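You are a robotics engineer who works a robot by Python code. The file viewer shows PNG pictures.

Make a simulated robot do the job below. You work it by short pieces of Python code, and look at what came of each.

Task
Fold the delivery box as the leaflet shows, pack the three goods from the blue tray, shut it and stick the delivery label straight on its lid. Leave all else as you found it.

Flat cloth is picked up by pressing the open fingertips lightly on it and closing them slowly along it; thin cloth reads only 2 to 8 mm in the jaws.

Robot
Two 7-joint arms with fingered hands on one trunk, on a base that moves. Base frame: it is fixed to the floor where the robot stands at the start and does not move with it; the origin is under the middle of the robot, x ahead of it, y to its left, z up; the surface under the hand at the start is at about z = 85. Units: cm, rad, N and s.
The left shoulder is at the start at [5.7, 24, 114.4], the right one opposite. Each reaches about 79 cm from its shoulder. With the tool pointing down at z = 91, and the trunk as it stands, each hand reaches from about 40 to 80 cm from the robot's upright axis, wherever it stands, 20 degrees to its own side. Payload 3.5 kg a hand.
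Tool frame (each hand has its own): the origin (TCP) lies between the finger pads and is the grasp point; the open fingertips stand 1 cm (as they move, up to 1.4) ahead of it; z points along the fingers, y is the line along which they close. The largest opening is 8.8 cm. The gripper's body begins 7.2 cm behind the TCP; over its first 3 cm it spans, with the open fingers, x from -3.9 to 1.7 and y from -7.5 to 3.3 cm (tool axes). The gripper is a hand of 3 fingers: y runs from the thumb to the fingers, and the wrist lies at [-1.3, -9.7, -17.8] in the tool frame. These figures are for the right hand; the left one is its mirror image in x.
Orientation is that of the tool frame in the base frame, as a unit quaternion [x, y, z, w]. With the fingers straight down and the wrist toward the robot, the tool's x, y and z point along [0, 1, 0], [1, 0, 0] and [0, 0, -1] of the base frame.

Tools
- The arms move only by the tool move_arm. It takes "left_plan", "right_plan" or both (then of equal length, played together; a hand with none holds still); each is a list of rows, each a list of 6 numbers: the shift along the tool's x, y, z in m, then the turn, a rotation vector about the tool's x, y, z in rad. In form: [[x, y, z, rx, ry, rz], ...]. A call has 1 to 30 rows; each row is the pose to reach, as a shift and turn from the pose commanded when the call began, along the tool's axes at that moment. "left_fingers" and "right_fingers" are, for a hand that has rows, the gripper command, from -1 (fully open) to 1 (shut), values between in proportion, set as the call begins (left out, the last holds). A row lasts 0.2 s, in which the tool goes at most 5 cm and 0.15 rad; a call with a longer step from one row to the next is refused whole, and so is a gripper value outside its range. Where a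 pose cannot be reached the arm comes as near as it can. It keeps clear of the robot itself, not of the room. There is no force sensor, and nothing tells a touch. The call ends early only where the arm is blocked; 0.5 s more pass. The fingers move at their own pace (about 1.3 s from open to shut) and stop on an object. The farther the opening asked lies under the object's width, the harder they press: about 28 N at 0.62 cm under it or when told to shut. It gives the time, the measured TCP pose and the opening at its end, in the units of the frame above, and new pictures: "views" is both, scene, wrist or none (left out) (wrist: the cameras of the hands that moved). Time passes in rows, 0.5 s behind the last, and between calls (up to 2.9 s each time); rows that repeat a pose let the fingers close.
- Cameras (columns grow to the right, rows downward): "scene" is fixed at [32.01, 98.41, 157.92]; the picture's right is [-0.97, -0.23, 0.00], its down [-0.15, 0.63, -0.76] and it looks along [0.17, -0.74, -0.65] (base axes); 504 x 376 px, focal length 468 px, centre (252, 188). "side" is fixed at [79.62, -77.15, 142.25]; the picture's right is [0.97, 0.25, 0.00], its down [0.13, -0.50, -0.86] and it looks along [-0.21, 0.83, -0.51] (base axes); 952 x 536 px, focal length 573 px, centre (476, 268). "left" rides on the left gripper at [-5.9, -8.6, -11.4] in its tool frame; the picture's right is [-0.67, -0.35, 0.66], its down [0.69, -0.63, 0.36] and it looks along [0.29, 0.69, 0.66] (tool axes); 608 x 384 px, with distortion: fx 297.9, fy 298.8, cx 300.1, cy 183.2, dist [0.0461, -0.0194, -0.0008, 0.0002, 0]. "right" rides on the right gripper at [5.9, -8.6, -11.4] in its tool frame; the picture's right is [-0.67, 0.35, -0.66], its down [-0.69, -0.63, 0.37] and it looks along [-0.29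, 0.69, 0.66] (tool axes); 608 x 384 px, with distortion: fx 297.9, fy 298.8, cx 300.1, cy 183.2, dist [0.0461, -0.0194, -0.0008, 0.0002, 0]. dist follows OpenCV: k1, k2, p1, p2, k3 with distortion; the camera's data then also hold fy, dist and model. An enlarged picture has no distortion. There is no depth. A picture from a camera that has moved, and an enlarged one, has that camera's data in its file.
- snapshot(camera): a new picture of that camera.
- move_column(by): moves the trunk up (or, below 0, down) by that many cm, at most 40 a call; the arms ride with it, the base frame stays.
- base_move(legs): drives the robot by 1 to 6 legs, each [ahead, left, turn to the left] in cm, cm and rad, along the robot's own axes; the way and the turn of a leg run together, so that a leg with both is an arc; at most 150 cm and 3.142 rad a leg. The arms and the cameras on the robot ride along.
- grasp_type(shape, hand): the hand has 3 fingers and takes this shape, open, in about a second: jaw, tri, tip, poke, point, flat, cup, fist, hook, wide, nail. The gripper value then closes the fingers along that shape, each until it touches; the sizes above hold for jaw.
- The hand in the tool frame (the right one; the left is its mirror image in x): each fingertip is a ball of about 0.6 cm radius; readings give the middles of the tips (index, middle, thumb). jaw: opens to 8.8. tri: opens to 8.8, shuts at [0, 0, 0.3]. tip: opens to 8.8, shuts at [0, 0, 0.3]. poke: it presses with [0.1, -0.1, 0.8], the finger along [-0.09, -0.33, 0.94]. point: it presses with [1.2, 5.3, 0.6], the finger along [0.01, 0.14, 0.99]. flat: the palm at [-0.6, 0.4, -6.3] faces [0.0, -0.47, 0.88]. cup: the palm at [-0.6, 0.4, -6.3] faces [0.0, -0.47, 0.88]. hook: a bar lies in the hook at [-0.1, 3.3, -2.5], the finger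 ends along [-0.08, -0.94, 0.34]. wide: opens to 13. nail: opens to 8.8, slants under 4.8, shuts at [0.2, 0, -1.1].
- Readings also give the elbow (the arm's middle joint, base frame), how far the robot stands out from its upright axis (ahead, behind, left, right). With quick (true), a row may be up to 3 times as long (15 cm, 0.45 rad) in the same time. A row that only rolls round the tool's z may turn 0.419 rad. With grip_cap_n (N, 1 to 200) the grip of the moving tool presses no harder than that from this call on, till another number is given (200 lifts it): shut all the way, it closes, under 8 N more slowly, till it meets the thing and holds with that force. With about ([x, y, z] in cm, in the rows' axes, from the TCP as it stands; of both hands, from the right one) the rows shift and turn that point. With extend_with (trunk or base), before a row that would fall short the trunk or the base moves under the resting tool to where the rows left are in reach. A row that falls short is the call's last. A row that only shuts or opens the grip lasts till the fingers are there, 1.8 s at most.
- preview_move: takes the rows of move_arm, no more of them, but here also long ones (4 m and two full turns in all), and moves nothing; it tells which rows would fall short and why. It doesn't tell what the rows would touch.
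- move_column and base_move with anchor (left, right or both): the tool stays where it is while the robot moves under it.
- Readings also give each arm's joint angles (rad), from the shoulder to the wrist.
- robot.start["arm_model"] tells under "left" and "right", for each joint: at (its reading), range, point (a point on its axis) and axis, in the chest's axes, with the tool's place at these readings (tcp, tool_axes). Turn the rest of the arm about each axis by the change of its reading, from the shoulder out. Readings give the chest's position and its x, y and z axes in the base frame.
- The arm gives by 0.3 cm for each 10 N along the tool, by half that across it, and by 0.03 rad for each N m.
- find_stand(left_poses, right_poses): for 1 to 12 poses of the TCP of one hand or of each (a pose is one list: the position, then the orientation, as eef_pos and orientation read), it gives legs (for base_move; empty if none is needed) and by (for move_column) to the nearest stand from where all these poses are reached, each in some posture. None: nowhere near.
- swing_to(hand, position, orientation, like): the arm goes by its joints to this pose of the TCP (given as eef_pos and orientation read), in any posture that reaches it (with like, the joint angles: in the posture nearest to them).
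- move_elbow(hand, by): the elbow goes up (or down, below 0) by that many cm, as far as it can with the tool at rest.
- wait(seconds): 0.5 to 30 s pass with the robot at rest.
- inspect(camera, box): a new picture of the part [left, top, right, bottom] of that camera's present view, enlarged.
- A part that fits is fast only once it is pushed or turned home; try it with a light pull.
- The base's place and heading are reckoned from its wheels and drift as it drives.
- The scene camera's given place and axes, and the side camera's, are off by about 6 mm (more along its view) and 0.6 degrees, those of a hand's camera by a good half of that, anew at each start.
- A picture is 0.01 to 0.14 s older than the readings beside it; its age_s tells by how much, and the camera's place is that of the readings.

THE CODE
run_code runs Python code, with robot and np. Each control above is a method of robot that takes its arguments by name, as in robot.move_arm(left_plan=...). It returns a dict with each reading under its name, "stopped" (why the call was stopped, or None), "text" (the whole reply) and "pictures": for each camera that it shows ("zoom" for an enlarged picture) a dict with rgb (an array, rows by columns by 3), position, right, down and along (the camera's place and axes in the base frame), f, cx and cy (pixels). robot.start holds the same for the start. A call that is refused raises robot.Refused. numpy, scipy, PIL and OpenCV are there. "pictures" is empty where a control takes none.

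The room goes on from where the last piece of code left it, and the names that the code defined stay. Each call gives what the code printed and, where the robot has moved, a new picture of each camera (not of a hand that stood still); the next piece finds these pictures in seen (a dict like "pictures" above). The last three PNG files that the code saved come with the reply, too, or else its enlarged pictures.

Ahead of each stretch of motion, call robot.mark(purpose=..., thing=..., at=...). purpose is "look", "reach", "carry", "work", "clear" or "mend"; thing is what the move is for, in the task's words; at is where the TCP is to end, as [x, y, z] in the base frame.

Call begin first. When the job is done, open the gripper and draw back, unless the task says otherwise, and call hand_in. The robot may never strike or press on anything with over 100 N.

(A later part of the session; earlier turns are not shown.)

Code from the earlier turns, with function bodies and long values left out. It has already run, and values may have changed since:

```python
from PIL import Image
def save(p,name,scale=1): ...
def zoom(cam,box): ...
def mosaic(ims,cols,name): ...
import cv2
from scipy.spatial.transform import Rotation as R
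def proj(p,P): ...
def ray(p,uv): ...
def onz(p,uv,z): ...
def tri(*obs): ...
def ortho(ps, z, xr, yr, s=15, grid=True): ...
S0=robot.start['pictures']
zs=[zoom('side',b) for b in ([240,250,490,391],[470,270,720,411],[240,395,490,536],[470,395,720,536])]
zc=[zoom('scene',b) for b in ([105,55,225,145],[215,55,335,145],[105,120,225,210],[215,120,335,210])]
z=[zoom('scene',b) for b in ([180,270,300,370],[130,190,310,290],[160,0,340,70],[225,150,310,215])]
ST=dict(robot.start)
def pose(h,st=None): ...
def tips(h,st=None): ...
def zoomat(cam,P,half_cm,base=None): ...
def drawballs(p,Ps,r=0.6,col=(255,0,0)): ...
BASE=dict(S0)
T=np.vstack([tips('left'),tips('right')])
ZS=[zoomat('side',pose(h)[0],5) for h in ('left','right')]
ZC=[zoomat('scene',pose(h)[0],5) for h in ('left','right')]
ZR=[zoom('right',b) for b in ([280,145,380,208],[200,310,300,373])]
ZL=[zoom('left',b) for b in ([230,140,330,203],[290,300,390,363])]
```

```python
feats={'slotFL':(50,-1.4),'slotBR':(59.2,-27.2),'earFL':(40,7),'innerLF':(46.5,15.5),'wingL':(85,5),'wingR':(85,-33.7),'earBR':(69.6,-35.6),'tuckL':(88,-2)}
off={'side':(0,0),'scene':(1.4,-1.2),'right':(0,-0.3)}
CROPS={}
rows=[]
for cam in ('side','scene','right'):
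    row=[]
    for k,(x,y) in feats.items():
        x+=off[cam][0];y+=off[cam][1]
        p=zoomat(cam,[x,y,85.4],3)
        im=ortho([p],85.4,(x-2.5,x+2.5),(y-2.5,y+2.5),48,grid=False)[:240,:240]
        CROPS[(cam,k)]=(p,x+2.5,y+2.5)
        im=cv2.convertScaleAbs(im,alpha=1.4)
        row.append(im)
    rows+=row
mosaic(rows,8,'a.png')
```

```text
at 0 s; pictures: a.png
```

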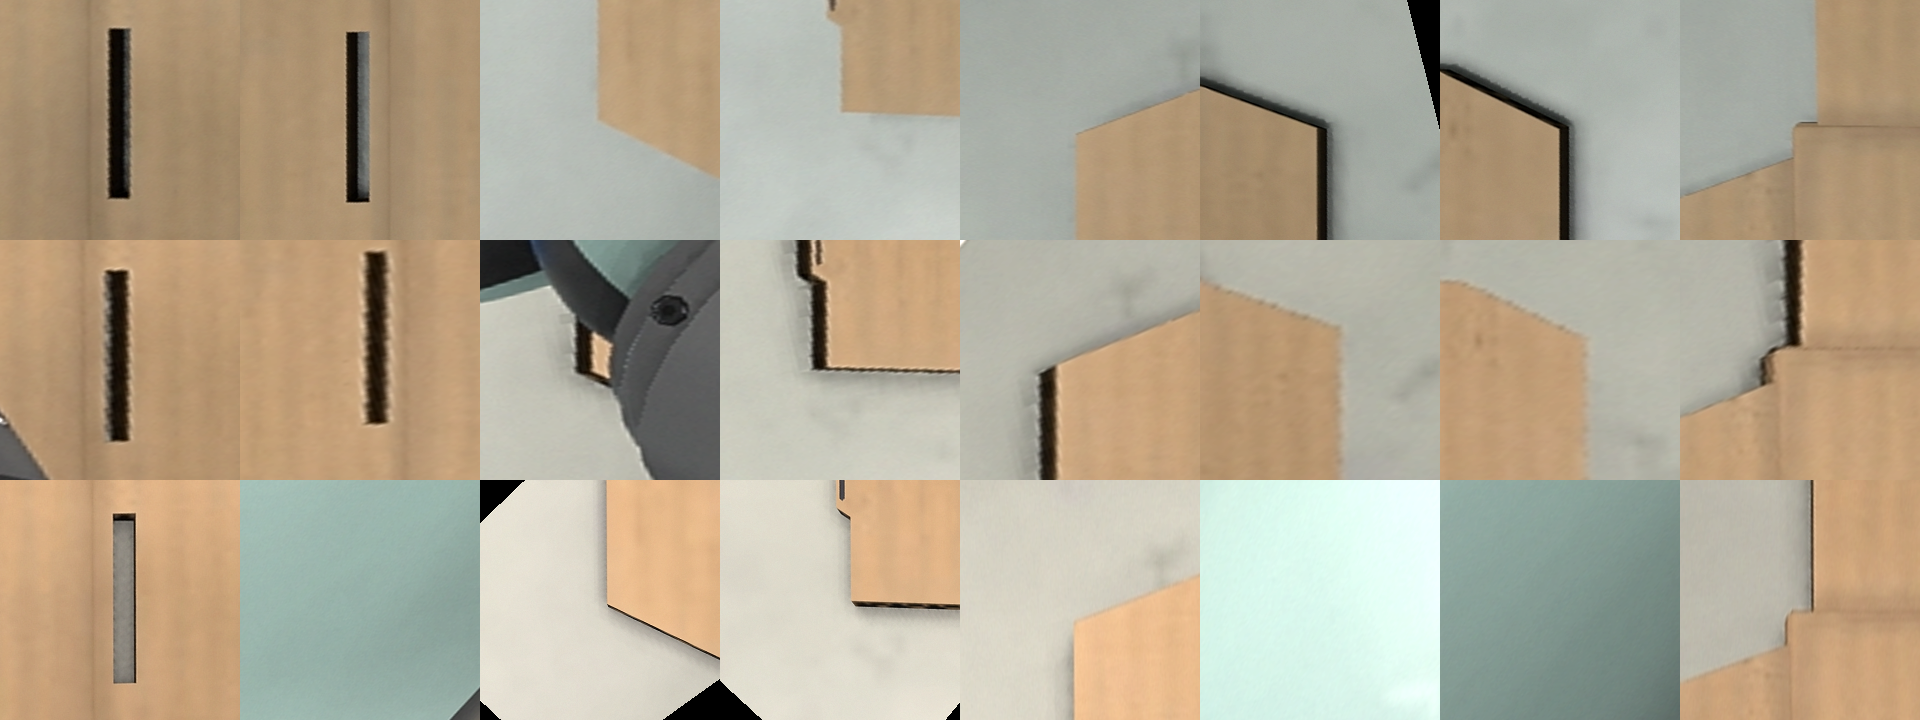

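```python
from scipy.optimize import least_squares
picks={'side':{'slotFL':(119.5,113.5),'slotBR':(358,117),'earFL':(598,120),'innerLF':(842,112),'wingL':(1076,135),'wingR':(1317,129),'earBR':(1560,129),'tuckL':(1817,125)},
'scene':{'slotFL':(118,355),'slotBR':(376,338),'earFL':(592,370),'innerLF':(827,367),'wingL':(1057,367),'wingR':(1341,328),'earBR':(1588,338),'tuckL':(1802,348)},
'right':{'slotFL':(124.5,598.5),'earFL':(607,604),'innerLF':(851,601),'wingL':(1074,623),'tuckL':(1813,611)}}
OBS=[] # (cam, pic, uv, key or xyz, sigma_cm)
for cam in picks:
    for k,(u,v) in picks[cam].items():
        p,x0,y0=CROPS[(cam,k)]
        P=np.array([x0-(v%240)/48,y0-(u%240)/48,85.4])
        OBS.append((cam,p,proj(p,P[None])[0],k,0.03))
TL=tips('left');TR=tips('right')
OBS+=[('side',ZS[0],(351,258),TL[2],.08),('side',ZS[0],(609,287),TL[0],.08),('side',ZS[1],(314,779-536),TR[2],.08),('side',ZS[1],(652,837-536),TR[1],.08),
('scene',ZC[0],(88/1.5,258/1.5),TL[1],.08),('scene',ZC[0],(582/1.5,298/1.5),TL[2],.08),('scene',ZC[1],((901-756)/1.5,250/1.5),TR[0],.08),('scene',ZC[1],((1282-756)/1.5,280/1.5),TR[2],.08),
('right',ZR[0],(190,190),TR[0],.04),('right',ZR[0],(277,285),TR[1],.04),('right',ZR[1],(832-608,195),TR[2],.06),
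('left',ZL[0],(352,587-384),TL[0],.04),('left',ZL[0],(268,679-384),TL[1],.04),('left',ZL[1],(1018-608,578-384),TL[2],.06)]
COR={c:np.zeros(6) for c in ('side','scene','left','right')}
def fix(p,cam,cor=None):
    c=(cor or COR)[cam]
    A=np.stack([p['right'],p['down'],p['along']],1)
    q=dict(p); q['position']=p['position']+A@c[:3]
    B=A@R.from_rotvec(c[3:]).as_matrix()
    q['right'],q['down'],q['along']=B.T; return q
def bundle(OBS,X0):
    keys=list(X0); cams=list(COR)
    def f(v):
        cor={c:v[6*i:6*i+6] for i,c in enumerate(cams)}
        X={k:v[24+3*i:27+3*i] for i,k in enumerate(keys)}
        res=[]
        for cam,p,uv,k,s in OBS:
            q=fix(p,cam,cor); P=X[k] if isinstance(k,str) else k
            d=(P-q['position'])@q['along']
            res+=list((proj(q,P[None])[0]-uv)*d/q['f']/s)
        for c in cams:
            sp,sr=(0.5,0.008) if c in('side','scene') else (0.25,0.004)
            res+=list(cor[c][:3]/np.array([sp,sp,sp*1.6]))+list(cor[c][3:]/sr)
        zs=[X[k][2] for k in keys if k in feats]
        res+=list((np.array(zs)-np.mean(zs))/0.02)
        return np.array(res)
    v0=np.concatenate([COR[c] for c in cams]+[X0[k] for k in keys])
    s=least_squares(f,v0)
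    cov=np.linalg.inv(s.jac.T@s.jac); sd=np.sqrt(np.diag(cov))
    for i,c in enumerate(cams): COR[c]=s.x[6*i:6*i+6]; print(c,np.round(COR[c],4))
    X={k:s.x[24+3*i:27+3*i] for i,k in enumerate(keys)}
    for i,k in enumerate(keys): print(k,np.round(X[k],2),np.round(sd[24+3*i:27+3*i],2))
    print(np.round(s.fun[:2*len(OBS)],1))
    return X
np.set_printoptions(suppress=True,linewidth=160,precision=3)
X=bundle(OBS,{k:np.array([*v,85.4]) for k,v in feats.items()})
```

```text
side [ 0.08   0.301 -0.607  0.    -0.001 -0.003]
scene [-0.04  -0.184 -0.482 -0.008  0.009  0.003]
left [ 0.17   0.01  -0.116  0.     0.001 -0.   ]
right [ 0.144 -0.058 -0.018  0.    -0.004  0.002]
slotFL [50.18 -1.75 85.21] [0.05 0.07 0.06]
slotBR [ 59.4  -27.59  85.2 ] [0.09 0.11 0.06]
earFL [39.99  6.67 85.2 ] [0.04 0.06 0.06]
innerLF [46.63 15.18 85.2 ] [0.04 0.06 0.06]
wingL [84.84  4.93 85.2 ] [0.11 0.1  0.06]
wingR [ 85.08 -34.01  85.21] [0.15 0.13 0.06]
earBR [ 69.61 -36.04  85.2 ] [0.12 0.13 0.06]
tuckL [88.1  -2.51 85.2 ] [0.13 0.11 0.06]
[ 0.2  0.2  0.3 -0.1  0.2  0.3 -0.2  0.1 -0.4  0.1  0.1  0.1  0.1  0.1 -0.1 -0.2  0.2  0.2  0.3 -0.2 -0.1 -0.4 -0.1 -0.4 -0.6 -0.1  0.1  0.3  0.1  0.2 -0.
 -0.1  0.1  0.  -0.4  0.  -0.1 -0.3 -0.1  0.2  0.3 -0.1  0.6 -0.4  0.6 -0.1 -0.9 -0.1 -0.3 -0.7  1.1  0.3 -0.9  0.4  0.   0.5  0.2 -0.3  1.   1.5 -2.1 -1.4
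  2.2  0.1 -0.5  0.4  0.6 -0.5  0.1  0.2]
at 0 s; pictures: none, as the robot has not moved
```

```python
zoom_raw=zoom
def zoom(cam,box): return fix(zoom_raw(cam,box),cam)
BASE={c:fix(S0[c],c) for c in S0}
zs=[zoom('side',b) for b in ([230,245,500,397],[460,265,730,417],[230,384,500,536],[460,384,730,536])]
save(cv2.convertScaleAbs(ortho([BASE['side']]+zs,85.22,(32,102),(-50,25),20),alpha=1.3),'a.png')
zc=[zoom('scene',b) for b in ([115,185,225,267],[205,190,315,272],[180,270,300,360])]
save(ortho([BASE['scene']]+zc,86.5,(30,85),(15,75),16),'b.png')
```

```text
at 0 s; pictures: a.png, b.png
```

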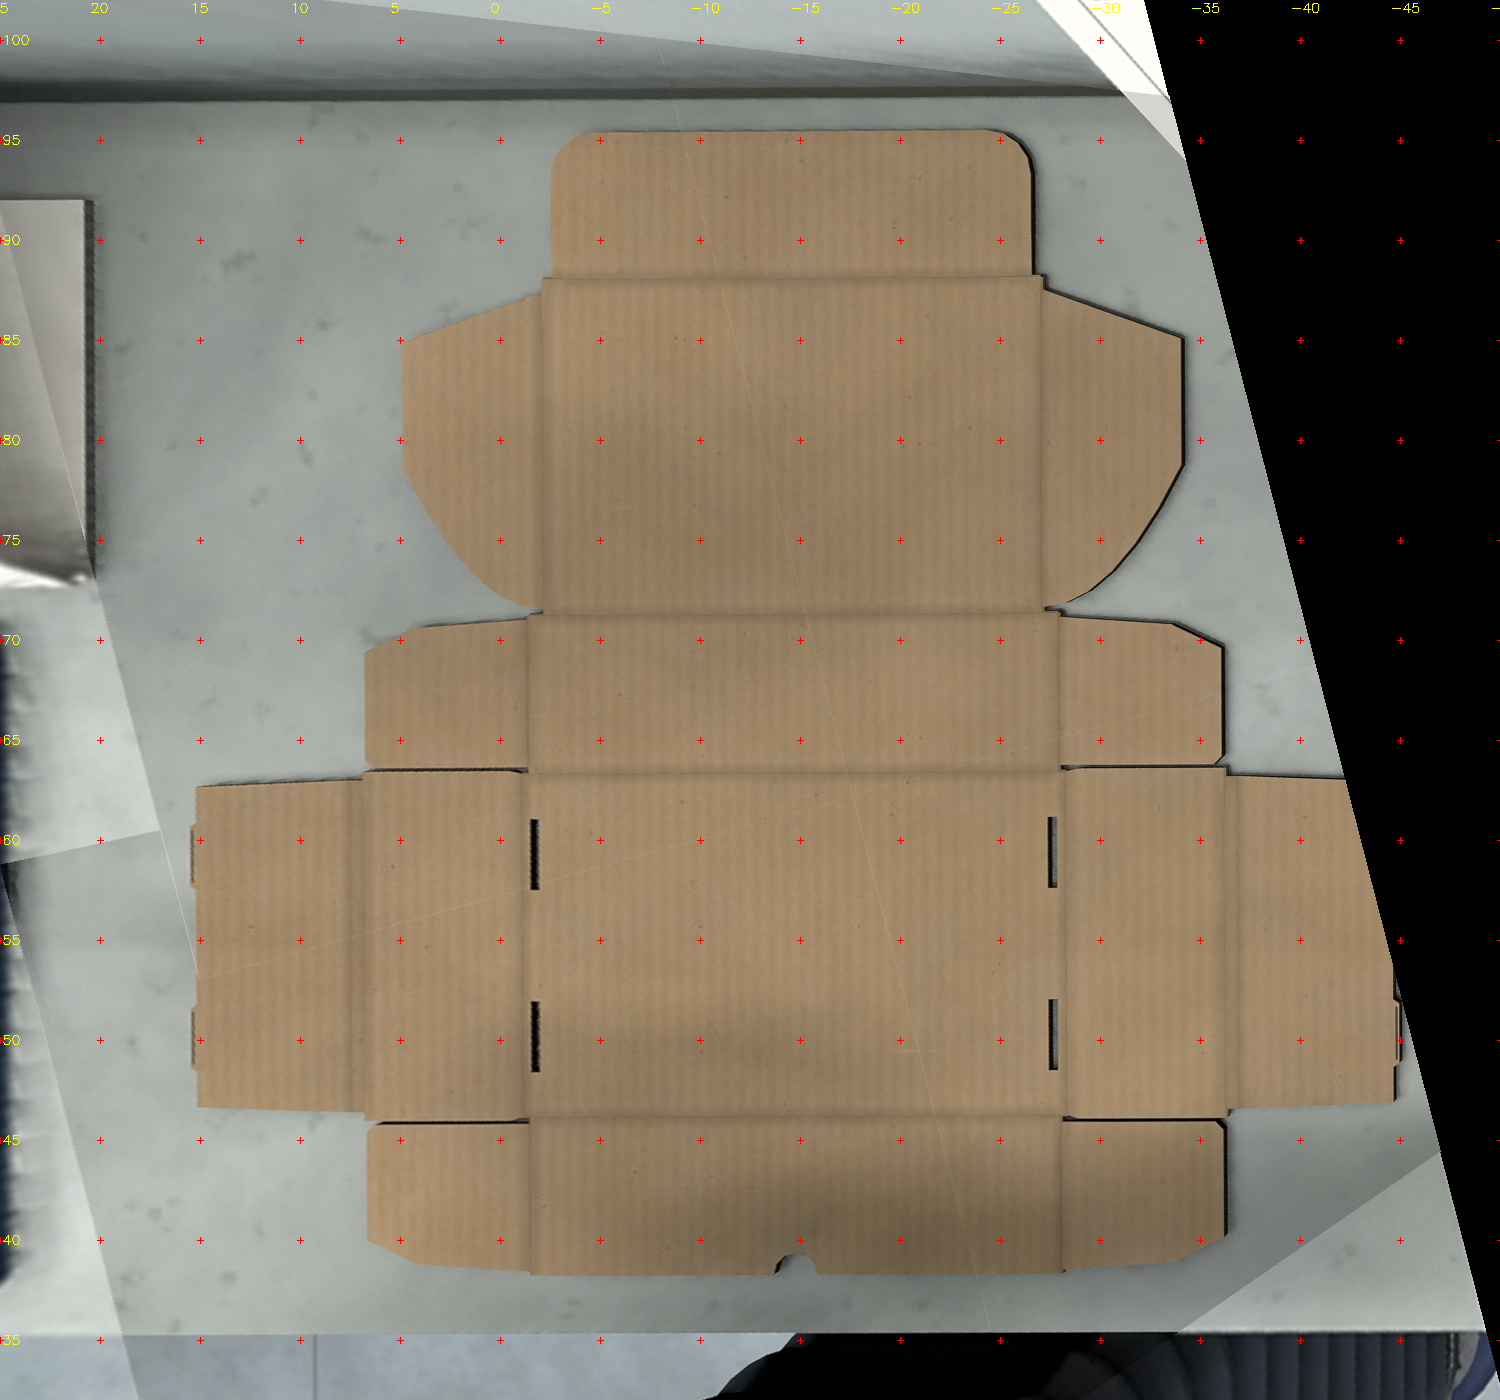

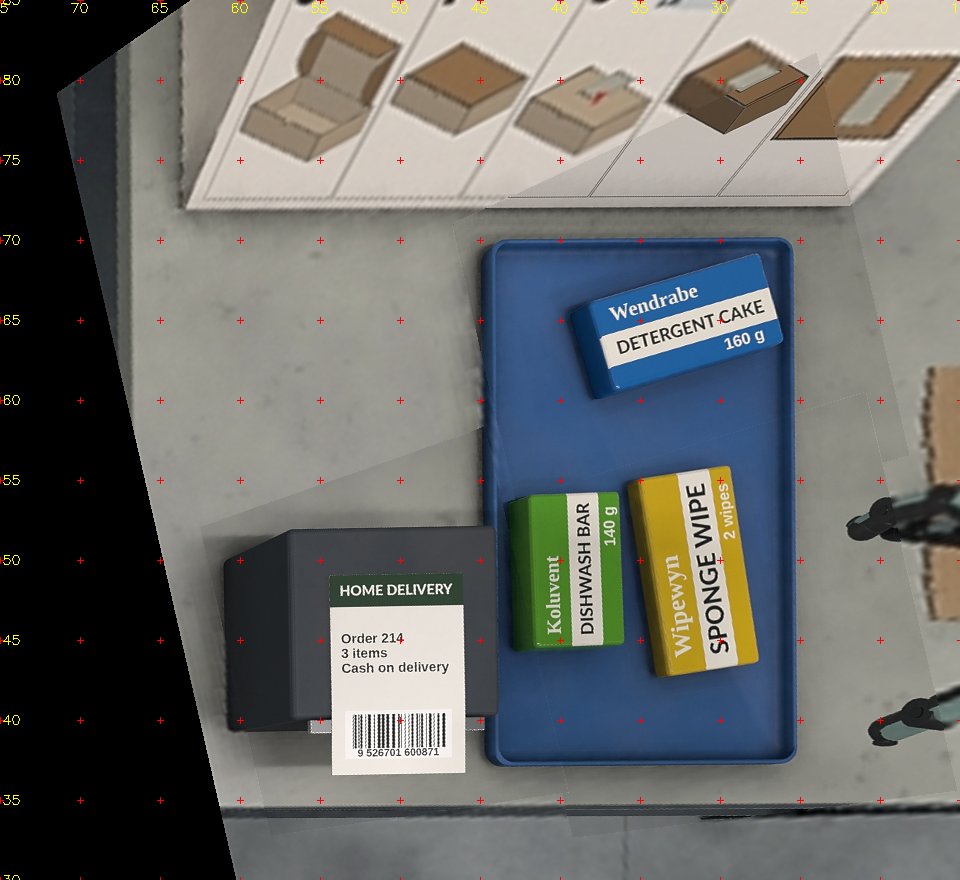

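```python
M0=np.array([[0,1,0],[1,0,0],[0,0,-1.]]).T
def ori(yaw=0,pitch=0,roll=0):
    # yaw about world z; pitch>0: fingers point ahead; roll>0: fingers point to the left (deg)
    return (R.from_euler('z',yaw,degrees=True)*R.from_euler('x',roll,degrees=True)*R.from_euler('y',-pitch,degrees=True)).as_matrix()@M0
def P7(p,M): return [float(a) for a in p]+[float(a) for a in R.from_matrix(M).as_quat()]
CMD={h:pose(h) for h in ('left','right')}
def upd(r):
    global ST
    for k,v in r.items():
        if k not in('pictures','text'): ST[k]=v
    for c,p in r.get('pictures',{}).items():
        if c in COR: BASE[c]=fix(p,c)
def snap(c):
    p=robot.snapshot(camera=c)['pictures'][c]; BASE[c]=fix(p,c); return BASE[c]
def rows_of(h,path):
    p0,M=CMD[h]
    return [list(map(float,M.T@(np.array(p)-p0)/100))+list(map(float,R.from_matrix(M.T@N).as_rotvec())) for p,N in path]
def interp(a,b,t):
    return (np.array(a[0])+(np.array(b[0])-np.array(a[0]))*t, R.from_rotvec(R.from_matrix(b[1]@a[1].T).as_rotvec()*t).as_matrix()@a[1])
def seg(a,b,step=3.5,rs=0.12,n=None):
    d=np.linalg.norm(np.array(b[0])-np.array(a[0])); an=R.from_matrix(b[1]@a[1].T).magnitude()
    n=n or max(1,int(np.ceil(max(d/step,an/rs)-1e-6)))
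    return [interp(a,b,(i+1)/n) for i in range(n)]
def path(h,wps,step=3.5,rs=0.12,start=None):
    out=[];a=start or CMD[h]
    for w in wps:
        st=w[2] if len(w)>2 else step
        b=(np.array(w[0],float),a[1] if w[1] is None else w[1])
        out+=seg(a,b,st,rs); a=b
    return out
def report(hs=('left','right')):
    for h in hs:
        p,M=pose(h); e=p-CMD[h][0]; er=R.from_matrix(M@CMD[h][1].T).as_rotvec()
        print(h,'at',p,'err',np.round(e,2),'rot',np.round(er,3),'w',ST[h+'_width'],'q',ST[h+'_joint angles'],'elb',ST[h+'_elbow'])
        print('   tips',np.round(tips(h),2).tolist())
def stretch(pl,n,h):
    return pl+[pl[-1]]*(n-len(pl))
def go(left=None,right=None,lf=None,rf=None,quiet=False,**kw):
    pl={'left':left,'right':right}; pl={h:v for h,v in pl.items() if v}
    n=max(len(v) for v in pl.values())
    pl={h:stretch(v,n,h) for h,v in pl.items()}
    nc=int(np.ceil(n/30)); per=int(np.ceil(n/nc))
    for i in range(0,n,per):
        a=dict(kw)
        for h,v in pl.items(): a[h+'_plan']=rows_of(h,v[i:i+per])
        if lf is not None and 'left' in pl: a['left_fingers']=float(lf)
        if rf is not None and 'right' in pl: a['right_fingers']=float(rf)
        r=robot.move_arm(**a); upd(r)
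        if r['stopped']:
            print('STOPPED',r['stopped']); print(r['text'])
            for h in pl: CMD[h]=pose(h)
            return False
        for h,v in pl.items(): CMD[h]=v[i:i+per][-1]
    global LAST; LAST=r
    if not quiet: report(pl.keys())
    return True
def prev(left=None,right=None):
    pl={'left':left,'right':right}; pl={h:v for h,v in pl.items() if v}
    n=max(len(v) for v in pl.values())
    a={h+'_plan':rows_of(h,stretch(v,n,h)) for h,v in pl.items()}
    r=robot.preview_move(**a); print(r['text']); return r
def resync(r):
    upd(r)
    for h in ('left','right'): CMD[h]=pose(h)
print(robot.find_stand(left_poses=[P7([55,-10,86],ori(-45))],right_poses=[P7([39,-20,87],ori(10,30)),P7([47,-20,93],ori(10,0)),P7([68,-37,87],ori(80,30)),P7([55,-46,87],ori(90,30))])['text'])
print(robot.find_stand(right_poses=[P7([39,-20,87],ori(10,30))])['text'])
print(robot.find_stand(right_poses=[P7([68,-37,87],ori(80,30))])['text'])
print(robot.find_stand(right_poses=[P7([55,-46,87],ori(90,30))])['text'])
print(robot.find_stand(right_poses=[P7([55,-46,87],ori(-90,-30))])['text'])
```

```text
legs: [[0.0, -30.0, 0.0], [0.0, 0.0, 0.262]]
by: -10.0
legs: []
by: 0.0
legs: [[7.5, -15.0, 0.0]]
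by: -20.0
legs: [[7.5, -7.5, 0.0]]
by: -20.0
legs: [[7.5, 0.0, 0.0]]
by: 0.0
at 0 s; pictures: scene, side
```

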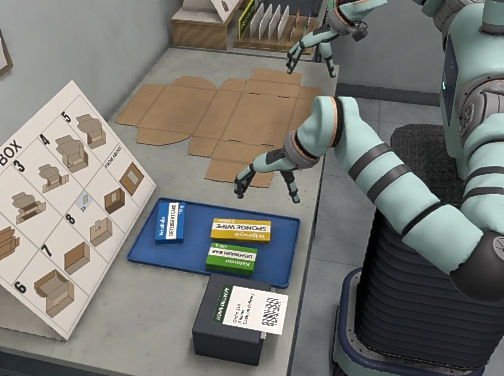

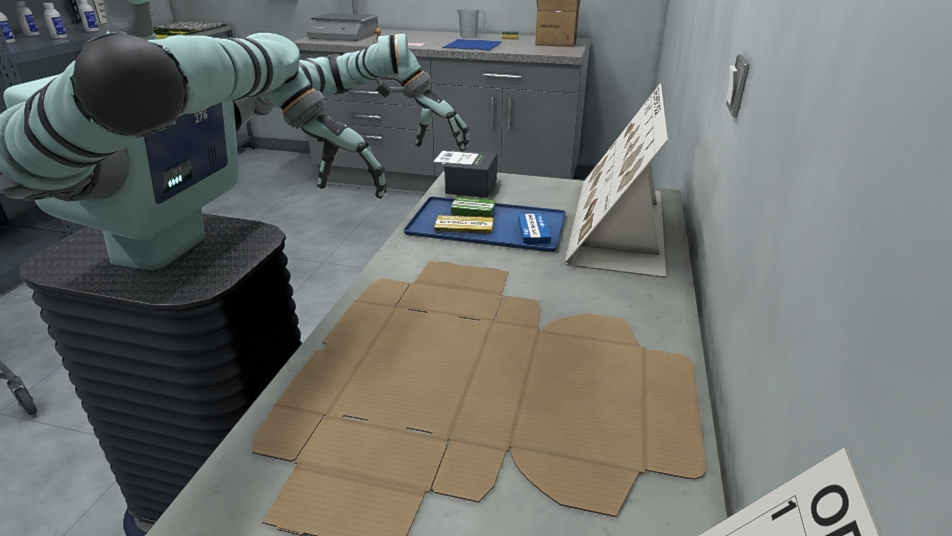

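```python
robot.mark(purpose="reach",thing="delivery box",at=[40.5,-16.7,107.3])
r=robot.base_move(legs=[[0,-14.6,0]]); resync(r); print(r['text'])
r=robot.grasp_type(shape="nail",hand="right"); upd(r); print(r['text'])
snap('side');snap('scene');snap('right');snap('left')
z=zoomat('side',pose('right')[0]+[0,0,3],9)
save(drawballs(z,tips('right')),'a.png')
z=zoomat('scene',pose('right')[0]+[0,0,3],9)
save(drawballs(z,tips('right')),'b.png')
```

```text
t: 2.0
left_eef_pos: [42.83, 21.83, 101.82]
left_orientation: [0.708, 0.706, -0.001, 0.0]
left_width: 8.78
left_shape: jaw
left_fingertips: [[-0.47, 4.94, 0.22], [0.85, 4.94, 0.26], [-0.01, -4.92, 0.13]]
left_joint angles: [0.234, 1.443, 0.192, 2.239, 1.709, -1.648, 1.213]
left_elbow: [11.26, 39.42, 111.35]
right_eef_pos: [40.39, -16.37, 107.28]
right_orientation: [0.708, 0.706, -0.002, 0.0]
right_width: 8.76
right_shape: jaw
right_fingertips: [[0.46, 4.94, 0.2], [-0.79, 4.97, 0.28], [-0.04, -4.97, 0.09]]
right_joint angles: [2.026, 0.831, -1.363, 2.208, -2.421, 1.892, -1.913]
right_elbow: [33.31, -45.99, 129.39]
trunk travel left (down, up): [-22.5, 23.0]
robot x, y, heading: [0.26, -14.57, -0.002]
stands out: [49.2, 23.0, 60.8, 37.6]
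chest position: [1.35, -14.25, 114.83]
chest axes: [[0.9898, -0.0021, -0.1423], [0.002, 1.0, -0.0007], [0.1423, 0.0004, 0.9898]]
t: 2.9
left_eef_pos: [42.9, 22.02, 101.58]
left_orientation: [0.708, 0.706, -0.001, 0.0]
left_width: 8.78
left_shape: jaw
left_fingertips: [[-0.47, 4.94, 0.22], [0.85, 4.94, 0.26], [-0.01, -4.92, 0.13]]
left_joint angles: [0.234, 1.445, 0.19, 2.239, 1.709, -1.648, 1.215]
left_elbow: [10.82, 39.4, 111.19]
right_eef_pos: [40.34, -16.4, 107.46]
right_orientation: [0.708, 0.706, -0.002, 0.0]
right_width: 8.6
right_shape: nail
right_fingertips: [[-0.02, 4.79, 0.19], [-0.69, -0.28, -3.55], [-0.04, -4.97, 0.09]]
right_joint angles: [2.026, 0.833, -1.363, 2.208, -2.421, 1.89, -1.913]
right_elbow: [33.31, -45.99, 129.39]
trunk travel left (down, up): [-22.5, 23.0]
robot x, y, heading: [0.26, -14.54, -0.002]
stands out: [49.2, 23.0, 60.9, 37.5]
chest position: [1.6, -14.17, 114.85]
chest axes: [[0.9898, -0.002, -0.1423], [0.0018, 1.0, -0.0014], [0.1423, 0.0012, 0.9898]]
at 3 s; pictures: scene, right, left, side, a.png, b.png
```

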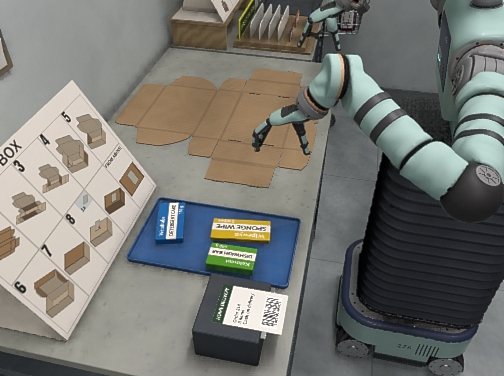

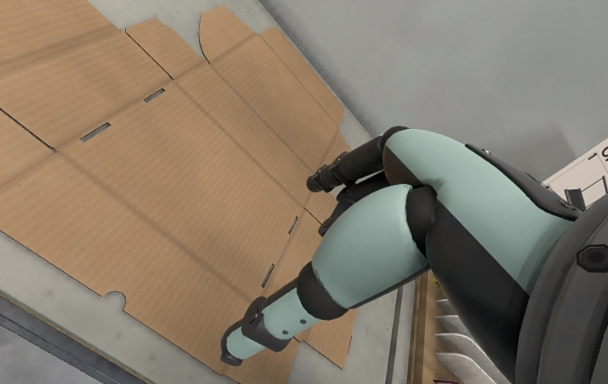

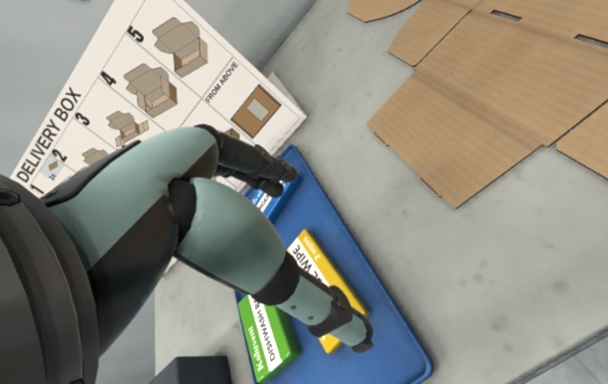

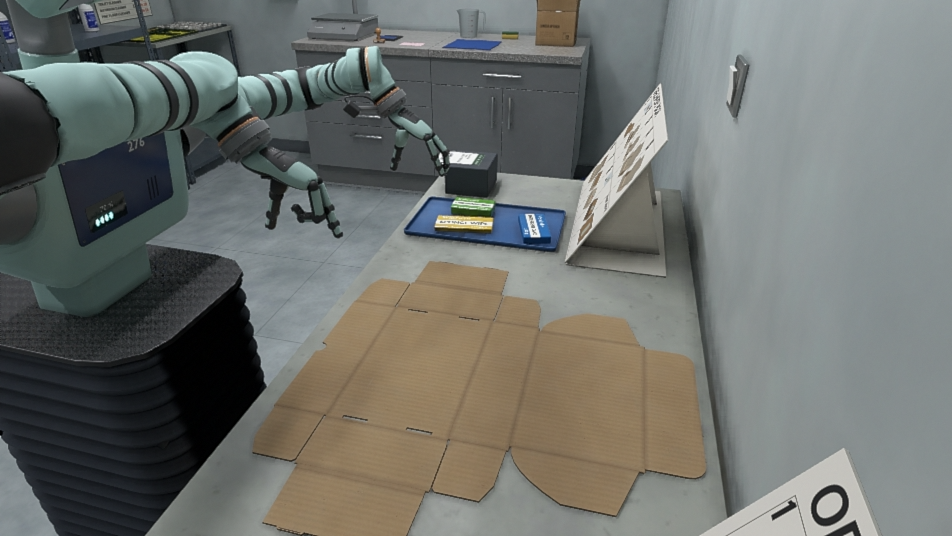

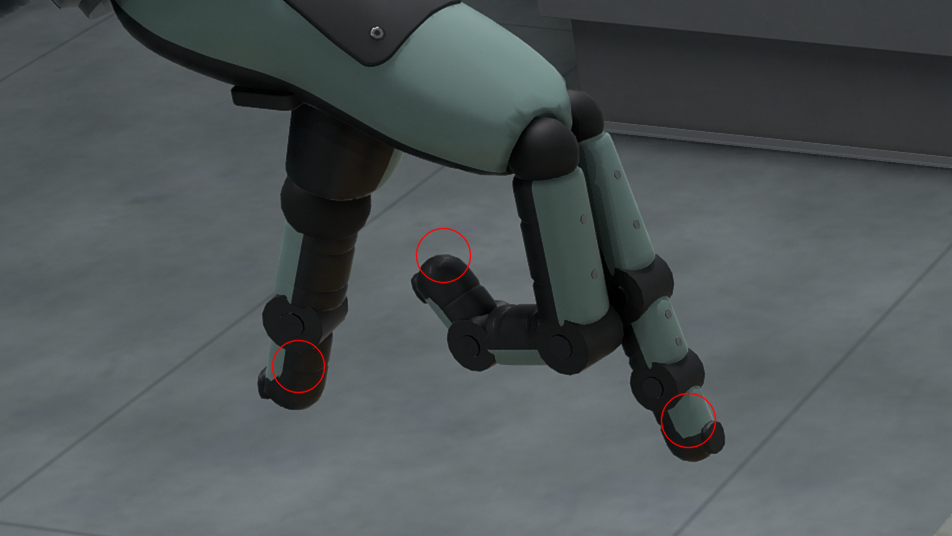

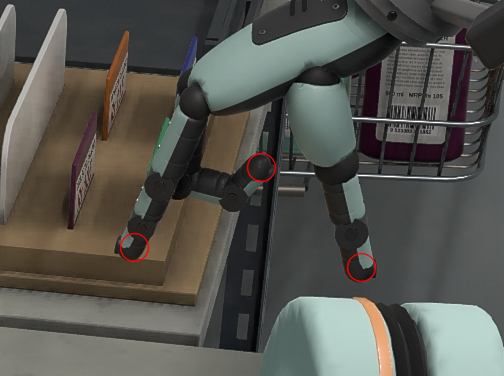

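```python
AM=robot.start['arm_model']
def fk(h,q):
    m=AM[h]; Rr=np.eye(3); t=np.zeros(3); pts=[]
    for i in range(7):
        a=np.array(m['axis'][i]); a=a/np.linalg.norm(a); p=np.array(m['point'][i])
        pts.append(Rr@p+t)
        Ri=R.from_rotvec(a*(q[i]-m['at'][i])).as_matrix()
        t=t+Rr@(p-Ri@p); Rr=Rr@Ri
    return Rr@np.array(m['tcp'])+t, Rr@np.array(m['tool_axes']).T, np.array(pts)
def chest(): return np.array(ST['chest position']),np.array(ST['chest axes']).T
def fkw(h,q,ch=None):
    c,C=ch or chest(); p,M,pts=fk(h,q); return c+C@p,C@M,c+pts@C.T
def ik(h,p,M,q0=None,ch=None,w=0.3):
    q0=np.array(ST[h+'_joint angles'] if q0 is None else q0,float); rg=np.array(AM[h]['range'])
    lo,hi=rg[:,0]+0.04,rg[:,1]-0.04
    def f(q):
        a,B,_=fkw(h,q,ch); return np.concatenate([a-p,20*R.from_matrix(B@M.T).as_rotvec(),w*(q-q0)])
    s=least_squares(f,np.clip(q0,lo+1e-3,hi-1e-3),bounds=(lo,hi))
    return s.x,np.linalg.norm(s.fun[:6])
for h in ('left','right'):
    a,B,pts=fkw(h,ST[h+'_joint angles']); print(a,pose(h)[0],pts[3])
BOX=[np.array([54.8,-14.68,85.2]),0.0075]
def bw(u,v,z=0):
    c,s=np.cos(BOX[1]),np.sin(BOX[1]); return BOX[0]+np.array([c*u-s*v,s*u+c*v,z])
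def wb(P):
    c,s=np.cos(BOX[1]),np.sin(BOX[1]); d=np.array(P)-BOX[0]; return np.stack([c*d[...,0]+s*d[...,1],-s*d[...,0]+c*d[...,1],d[...,2]],-1)
pl=path('left',[(bw(1,6,8),ori(-55)),(bw(1,6,0.8),None)])
prev(left=pl)
for yaw in (0,20):
    pr=path('right',[(bw(-16,-7,6),ori(yaw,30)),(bw(-16,-7,2),None),(bw(-12,-7,7),ori(yaw,15)),(bw(-5,-7,7),ori(yaw,0))])
    prev(right=pr)
    q=None
    for p,M in pr[::2]:
        q,e=ik('right',p,M,q); print(np.round(q,2),round(e,2),fkw('right',q)[2][[3,5]].round(0).tolist())
```

```text
[ 42.707  21.739 102.02 ] [ 42.9   22.02 101.58] [ 10.979  39.339 111.342]
[ 40.279 -16.56  107.612] [ 40.34 -16.4  107.46] [ 33.655 -46.146 129.129]
every row is in reach
left fingertips at the last pose, as now bent (base frame): [[58.1, -13.0, 85.9], [59.3, -12.3, 85.8], [52.9, -4.6, 86.0]]
right hand would fall short: row 4, 5, 6, 7, 8, 9, 10 (row 4: the arm would meet the robot's body; short by 1.0 cm and 0.035 rad; another posture of the arm reaches the last pose; with extend_with the robot looks for a place from which the rows are in reach)
right fingertips at the last pose, as now bent (base frame): [[54.6, -21.8, 92.2], [49.5, -22.6, 96.0], [44.8, -21.9, 92.3]]
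[ 1.99  0.81 -1.46  2.32 -2.63  1.91 -1.78] 0.0 [[34.0, -46.0, 128.0], [29.0, -19.0, 121.0]]
[ 2.39  0.53 -2.13  2.47 -2.82  1.61 -0.97] 0.04 [[31.0, -36.0, 135.0], [25.0, -21.0, 112.0]]
[ 2.68 -0.36 -2.5   2.42 -2.82  1.47  0.05] 0.08 [[21.0, -13.0, 129.0], [22.0, -23.0, 102.0]]
[ 2.48 -0.36 -2.53  2.32 -2.82  1.59 -0.08] 0.62 [[24.0, -14.0, 125.0], [21.0, -22.0, 98.0]]
[ 2.57 -0.04 -2.53  2.34 -2.82  1.26 -0.22] 0.97 [[26.0, -20.0, 133.0], [26.0, -22.0, 104.0]]
[ 2.49  0.32 -2.53  2.24 -2.78  0.97 -0.51] 0.01 [[30.0, -30.0, 136.0], [33.0, -23.0, 108.0]]
[ 2.43  0.43 -2.53  1.99 -2.37  0.61 -0.88] 0.01 [[31.0, -33.0, 135.0], [40.0, -23.0, 110.0]]
right hand would fall short: row 4, 5, 6, 7, 8, 9, 10, 11, 12, 13 (row 4: joint 4, 5 at its end (1 is at the shoulder); short by 2.6 cm and 0.105 rad; another posture of the arm reaches the last pose; with extend_with the robot looks for a place from which the rows are in reach)
right fingertips at the last pose, as now bent (base frame): [[54.3, -20.2, 92.2], [49.7, -22.6, 96.0], [45.1, -23.6, 92.3]]
[ 1.97  0.85 -1.43  2.32 -2.59  1.85 -1.83] 0.0 [[34.0, -47.0, 128.0], [29.0, -19.0, 121.0]]
[ 2.55  0.58 -2.27  2.47 -2.81  1.22 -0.86] 0.35 [[28.0, -36.0, 139.0], [26.0, -23.0, 114.0]]
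[ 2.92 -0.36 -2.44  2.44 -2.82  1.2   0.09] 4.53 [[15.0, -12.0, 132.0], [22.0, -21.0, 105.0]]
[ 2.68 -0.36 -2.46  2.37 -2.82  1.44 -0.13] 5.98 [[20.0, -13.0, 129.0], [21.0, -21.0, 101.0]]
[ 2.69 -0.36 -2.51  2.33 -2.82  1.28 -0.09] 5.93 [[20.0, -13.0, 129.0], [23.0, -21.0, 101.0]]
[ 2.04  0.9  -2.03  2.31 -2.82  1.13 -1.52] 3.62 [[33.0, -49.0, 128.0], [33.0, -26.0, 110.0]]
[ 1.99  0.9  -2.04  2.16 -2.76  0.98 -1.57] 0.0 [[34.0, -49.0, 127.0], [37.0, -27.0, 109.0]]
at 3 s; pictures: scene, side
```

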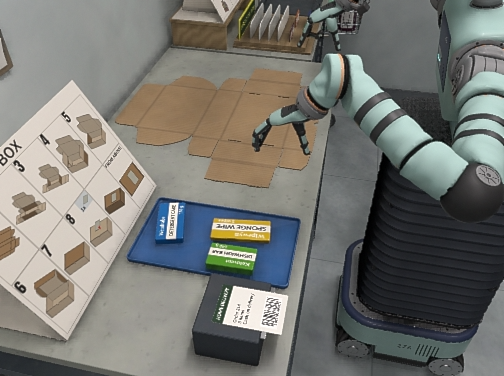

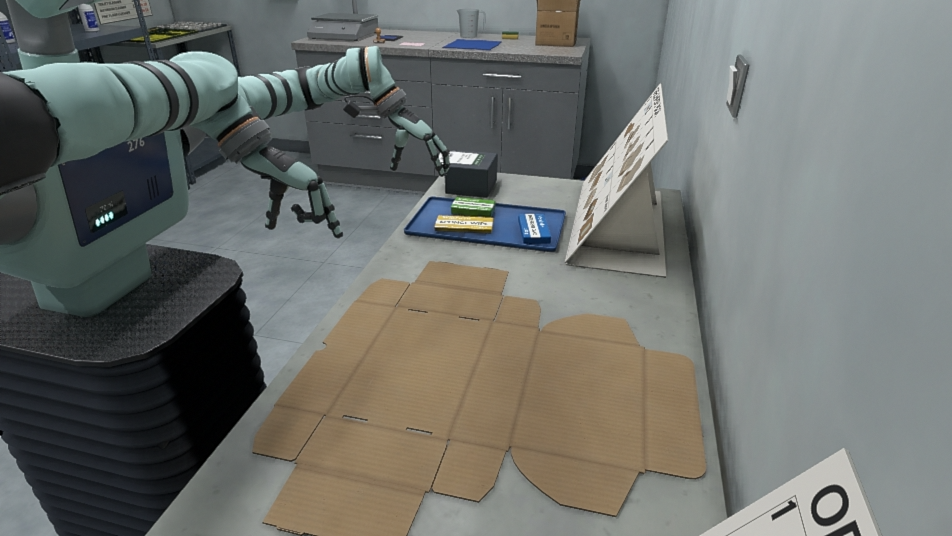

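```python
def allik(h,p,M,ch=None,n=40,seed=0):
    rg=np.array(AM[h]['range']); rs=np.random.RandomState(seed); out=[]
    for i in range(n):
        q0=rg[:,0]+(rg[:,1]-rg[:,0])*(0.1+0.8*rs.rand(7))
        q,e=ik(h,p,M,q0,ch,w=0.01)
        if e<0.1: out.append(q)
    return out
def best(h,p,M,ch=None,n=12):
    # the posture with the most margin in each wrist branch, elbow out and low
    rg=np.array(AM[h]['range']); res={}
    for s in (-1,1):
        bq=None
        for q0 in ([0.5,0.9,0,1.8,-s*1.5,s*1.2,-s*1.2],[1.2,0.7,-0.9,1.8,-s*1.5,s*1.2,-s*1.2],[0.5,0.9,0,1.8,s*1.5,s*1.2,s*1.2],[0.5,0.9,0,1.8,0,s*1.2,0]):
            q,e=ik(h,p,M,q0,ch,w=0.1)
            if e<0.15 and q[5]*s>0:
                m=np.min(np.minimum(q-rg[:,0],rg[:,1]-q)[[0,1,2,4,5,6]])
                if bq is None or m>bq[1]: bq=(q,m)
        res[s]=bq
    return res
tests={'front scoop y0':(bw(-16,-7,2),ori(0,30)),'front scoop y25':(bw(-16,-7,2),ori(25,30)),'front scoop p15':(bw(-15,-7,1.5),ori(10,15)),'front end':(bw(-4,-7,7),ori(10,0)),
'side scoop y90':(bw(-3,-29,2),ori(90,25)),'side scoop y60':(bw(-3,-29,2),ori(60,25)),'side front edge':(bw(-7,-19,2),ori(0,25)),'ear y90':(bw(12,-20,2),ori(90,25)),'ear y60':(bw(12,-20,2),ori(60,25)),'hold y55':(bw(1,-6,1),ori(55,0)),'hold y0':(bw(1,-6,1),ori(0,0)),'y-90':(bw(0,-26,2),ori(-90,-20))}
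for k,(p,M) in tests.items():
    b=best('right',p,M)
    print(k)
    for s,v in b.items():
        if v: print('   ',s,np.round(v[0],2),fkw('right',v[0])[2][[3,5]].round(0).tolist())
```

```text
front scoop y0
    -1 [ 0.51  0.55 -1.13  2.37  0.11 -2.05  1.91] [[19.0, -50.0, 90.0], [22.0, -23.0, 98.0]]
front scoop y25
    -1 [ 0.45  0.82 -0.98  2.44  0.08 -1.31  1.45] [[17.0, -58.0, 94.0], [24.0, -30.0, 98.0]]
front scoop p15
    -1 [ 0.66  0.67 -1.    2.39  0.61 -1.96  1.81] [[23.0, -53.0, 94.0], [26.0, -25.0, 101.0]]
front end
    -1 [ 1.24  0.8  -1.07  1.97  1.26 -1.71  1.73] [[33.0, -52.0, 108.0], [42.0, -25.0, 110.0]]
    1 [ 1.7   0.9  -1.63  1.98 -2.61  1.29 -1.97] [[35.0, -51.0, 120.0], [42.0, -25.0, 110.0]]
side scoop y90
    -1 [ 0.74  0.6   0.17  1.04  2.42 -2.34 -0.63] [[26.0, -53.0, 96.0], [53.0, -60.0, 99.0]]
    1 [ 0.98  1.1  -1.    1.06 -1.05  1.59  0.91] [[26.0, -61.0, 107.0], [53.0, -60.0, 99.0]]
side scoop y60
    -1 [ 0.43  0.59  0.22  1.53  1.98 -1.66 -0.55] [[18.0, -54.0, 92.0], [45.0, -58.0, 99.0]]
    1 [ 0.82  1.37 -1.04  1.55 -0.58  0.71  1.38] [[19.0, -65.0, 111.0], [45.0, -58.0, 99.0]]
side front edge
    -1 [ 0.52  0.95 -0.79  2.28  0.35 -1.51  1.71] [[18.0, -60.0, 98.0], [32.0, -35.0, 99.0]]
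ear y90
ear y60
    -1 [ 0.99  0.55 -0.23  0.8   1.99 -1.3  -0.88] [[31.0, -49.0, 100.0], [60.0, -49.0, 99.0]]
    1 [ 1.21  0.82 -1.18  0.81 -0.77  0.92  1.42] [[32.0, -53.0, 107.0], [60.0, -49.0, 99.0]]
hold y55
    -1 [ 1.11  0.71 -0.96  1.53  1.5  -1.13  0.28] [[32.0, -51.0, 104.0], [51.0, -29.0, 104.0]]
    1 [ 0.83 -0.26  0.34  1.51  2.59  2.08  1.56] [[25.0, -28.0, 93.0], [51.0, -29.0, 104.0]]
hold y0
    -1 [ 1.18  0.62 -1.09  1.67  1.08 -1.66  1.76] [[34.0, -48.0, 104.0], [46.0, -22.0, 104.0]]
    1 [ 1.66  0.7  -1.73  1.68 -2.63  1.23 -1.82] [[37.0, -46.0, 117.0], [46.0, -22.0, 104.0]]
y-90
    -1 [ 1.18 -0.35  1.    1.48 -0.37 -2.18  1.7 ] [[29.0, -25.0, 99.0], [54.0, -38.0, 107.0]]
    1 [ 1.63  1.   -1.73  1.49 -2.1   1.62 -1.22] [[33.0, -54.0, 119.0], [54.0, -38.0, 107.0]]
at 3 s; pictures: none, as the robot has not moved
```

```python
p,M=bw(-16.5,-7,11),ori(15,15)
q,e=ik('right',p,M,[0.8,0.9,-0.9,2.35,0.8,-1.7,1.7]); print(q,e)
robot.mark(purpose="reach",thing="front wall of the delivery box",at=list(map(float,p)))
r=robot.swing_to(hand="right",position=list(map(float,p)),orientation=P7(p,M)[3:],like=list(map(float,q))); upd(r); print(r['stopped'])
CMD['right']=(p,M); report()
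pl=path('left',[(bw(1,6,5),ori(-55))])
pr=path('right',[(bw(-16.5,-7,4),ori(15,22))],step=1.5)
prev(left=pl,right=pr)
```

```text
[ 0.271 -0.361 -0.375  2.473  0.401 -2.236  0.636] 1.491572709154821
Traceback (most recent call last):
  File "code13", line 5, in <module>
    r=robot.swing_to(hand="right",position=list(map(float,p)),orientation=P7(p,M)[3:],like=list(map(float,q))); upd(r); print(r['stopped'])
Refused: it found no way there; nothing moved
at 3 s; pictures: scene, side
```

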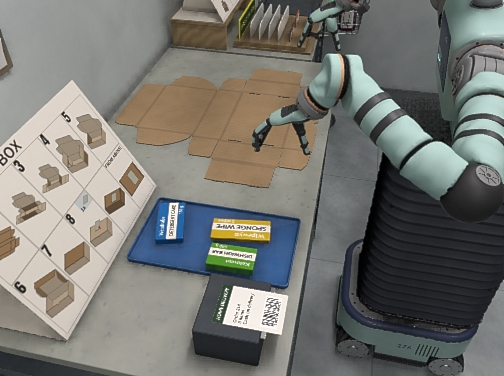

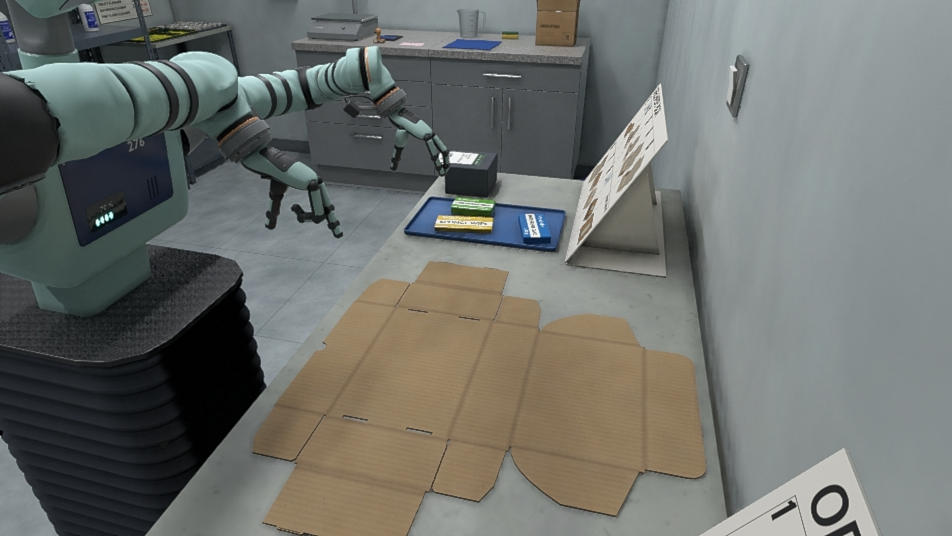

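```python
p,M=bw(-9.5,-7,11),ori(15,10)
q,e=ik('right',p,M,[1.0,0.9,-0.9,2.2,1.1,-1.8,1.7]); print(q,e)
assert e<0.1
robot.mark(purpose="reach",thing="front wall of the delivery box",at=list(map(float,p)))
r=robot.swing_to(hand="right",position=list(map(float,p)),orientation=P7(p,M)[3:],like=list(map(float,q))); upd(r); print(r['stopped'])
CMD['right']=(p,M); report()
pl=path('left',[(bw(1,6,5),ori(-55))])
pr=path('right',[(bw(-16,-7,4),ori(15,22))],step=1.5)
prev(left=pl,right=pr)
```

```text
[ 1.083  0.826 -0.906  2.308  1.173 -1.915  1.814] 0.002806865836379603
None
left at [ 42.9   21.99 101.59] err [ 0.07  0.16 -0.23] rot [0. 0. 0.] w 8.78 q [0.232, 1.445, 0.19, 2.239, 1.707, -1.644, 1.213] elb [10.8, 39.23, 111.23]
   tips [[47.84, 21.51, 101.36], [47.84, 22.83, 101.32], [37.98, 21.99, 101.47]]
right at [ 45.32 -21.62  96.23] err [-0.03  0.13  0.03] rot [-0.003 -0.    -0.002] w 8.6 q [1.087, 0.829, -0.906, 2.316, 1.182, -1.925, 1.824] elb [30.56, -54.12, 105.15]
   tips [[49.92, -20.42, 96.87], [44.6, -22.5, 100.11], [40.62, -22.92, 95.28]]
every row is in reach
left fingertips at the last pose, as now bent (base frame): [[58.1, -13.0, 90.1], [59.3, -12.3, 90.0], [52.9, -4.6, 90.2]]
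right fingertips at the last pose, as now bent (base frame): [[43.2, -20.6, 90.8], [37.3, -22.9, 92.8], [34.4, -23.0, 87.2]]
at 7 s; pictures: scene, right, side
```

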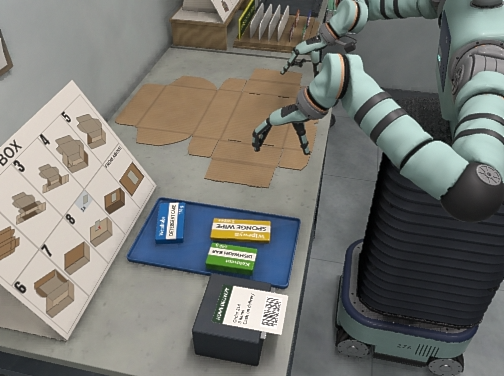

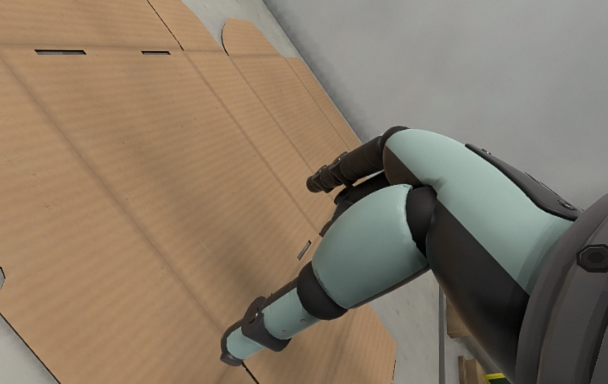

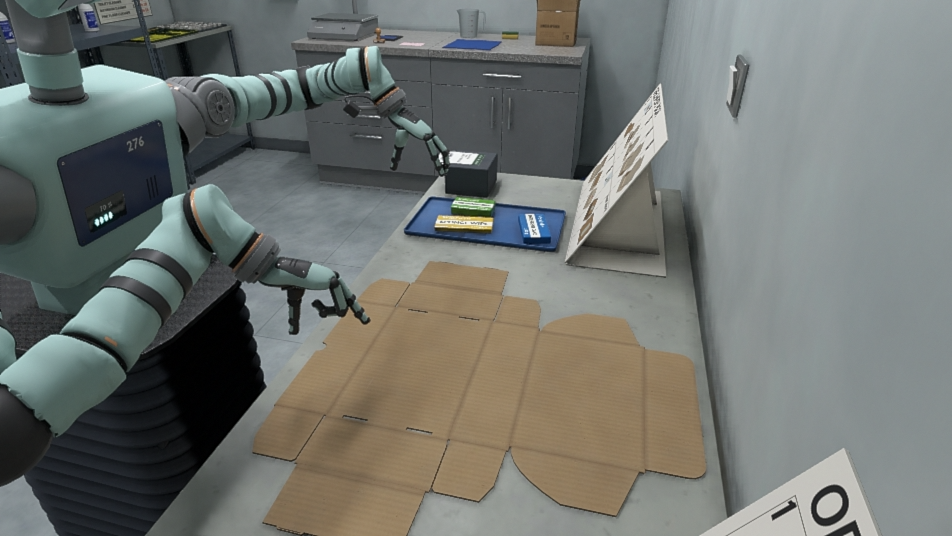

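```python
robot.mark(purpose="reach",thing="floor and front wall of the delivery box",at=list(map(float,bw(-16,-7,3.5))))
pl=path('left',[(bw(1,6,3),ori(-55))],step=3.5)
pr=seg(CMD['right'],(bw(-16,-7,3.5),ori(15,22)),n=len(pl))
go(left=pl,right=pr,rf=-0.05)
print(ST['right_fingertips'])
def look(P,half=5,cams=('side','scene'),name='a.png',balls=True,extra=None):
    ims=[];global LK; LK={}
    T=np.vstack([tips('left'),tips('right')])
    for c in cams:
        if c in('left','right'): snap(c)
        z=zoomat(c,P,half); LK[c]=z
        im=drawballs(z,T) if balls else z['rgb'].copy()
        if extra: im=extra(z,im)
        ims.append(im)
    h=max(i.shape[0] for i in ims)
    ims=[cv2.resize(i,None,fx=h/i.shape[0],fy=h/i.shape[0],interpolation=cv2.INTER_CUBIC) for i in ims]
    ims=[i[:h] for i in ims]
    Image.fromarray(np.hstack(ims)).save(name)
look(pose('right')[0]+[0,0,1],5)
look(pose('left')[0]+[0,0,1],7,name='b.png')
snap('left');snap('right')
mosaic([ortho([BASE[c]],85.2,(33,75),(-40,5),18) for c in('left','right')],2,'c.png')
```

```text
left at [55.71 -8.75 88.21] err [-0.04 -0.08  0.01] rot [0.006 0.002 0.003] w 8.78 q [0.974, 0.543, -0.623, 1.564, 1.431, -1.48, 0.319] elb [30.92, 19.04, 99.01]
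   tips [[58.17, -13.06, 87.96], [59.25, -12.3, 87.92], [52.87, -4.73, 88.11]]
right at [ 38.83 -21.82  88.71] err [-0.02 -0.02  0.01] rot [0.002 0.001 0.002] w 4.63 q [0.773, 0.805, -1.166, 2.491, 0.483, -1.871, 1.902] elb [24.48, -55.27, 97.53]
   tips [[41.02, -21.21, 90.78], [37.36, -22.9, 92.22], [35.72, -22.59, 88.65]]
[[0.02, 2.88, -1.07], [-0.65, -0.26, -3.89], [0.07, -2.99, -1.14]]
at 11 s; pictures: scene, right, left, side, a.png, b.png, c.png
```

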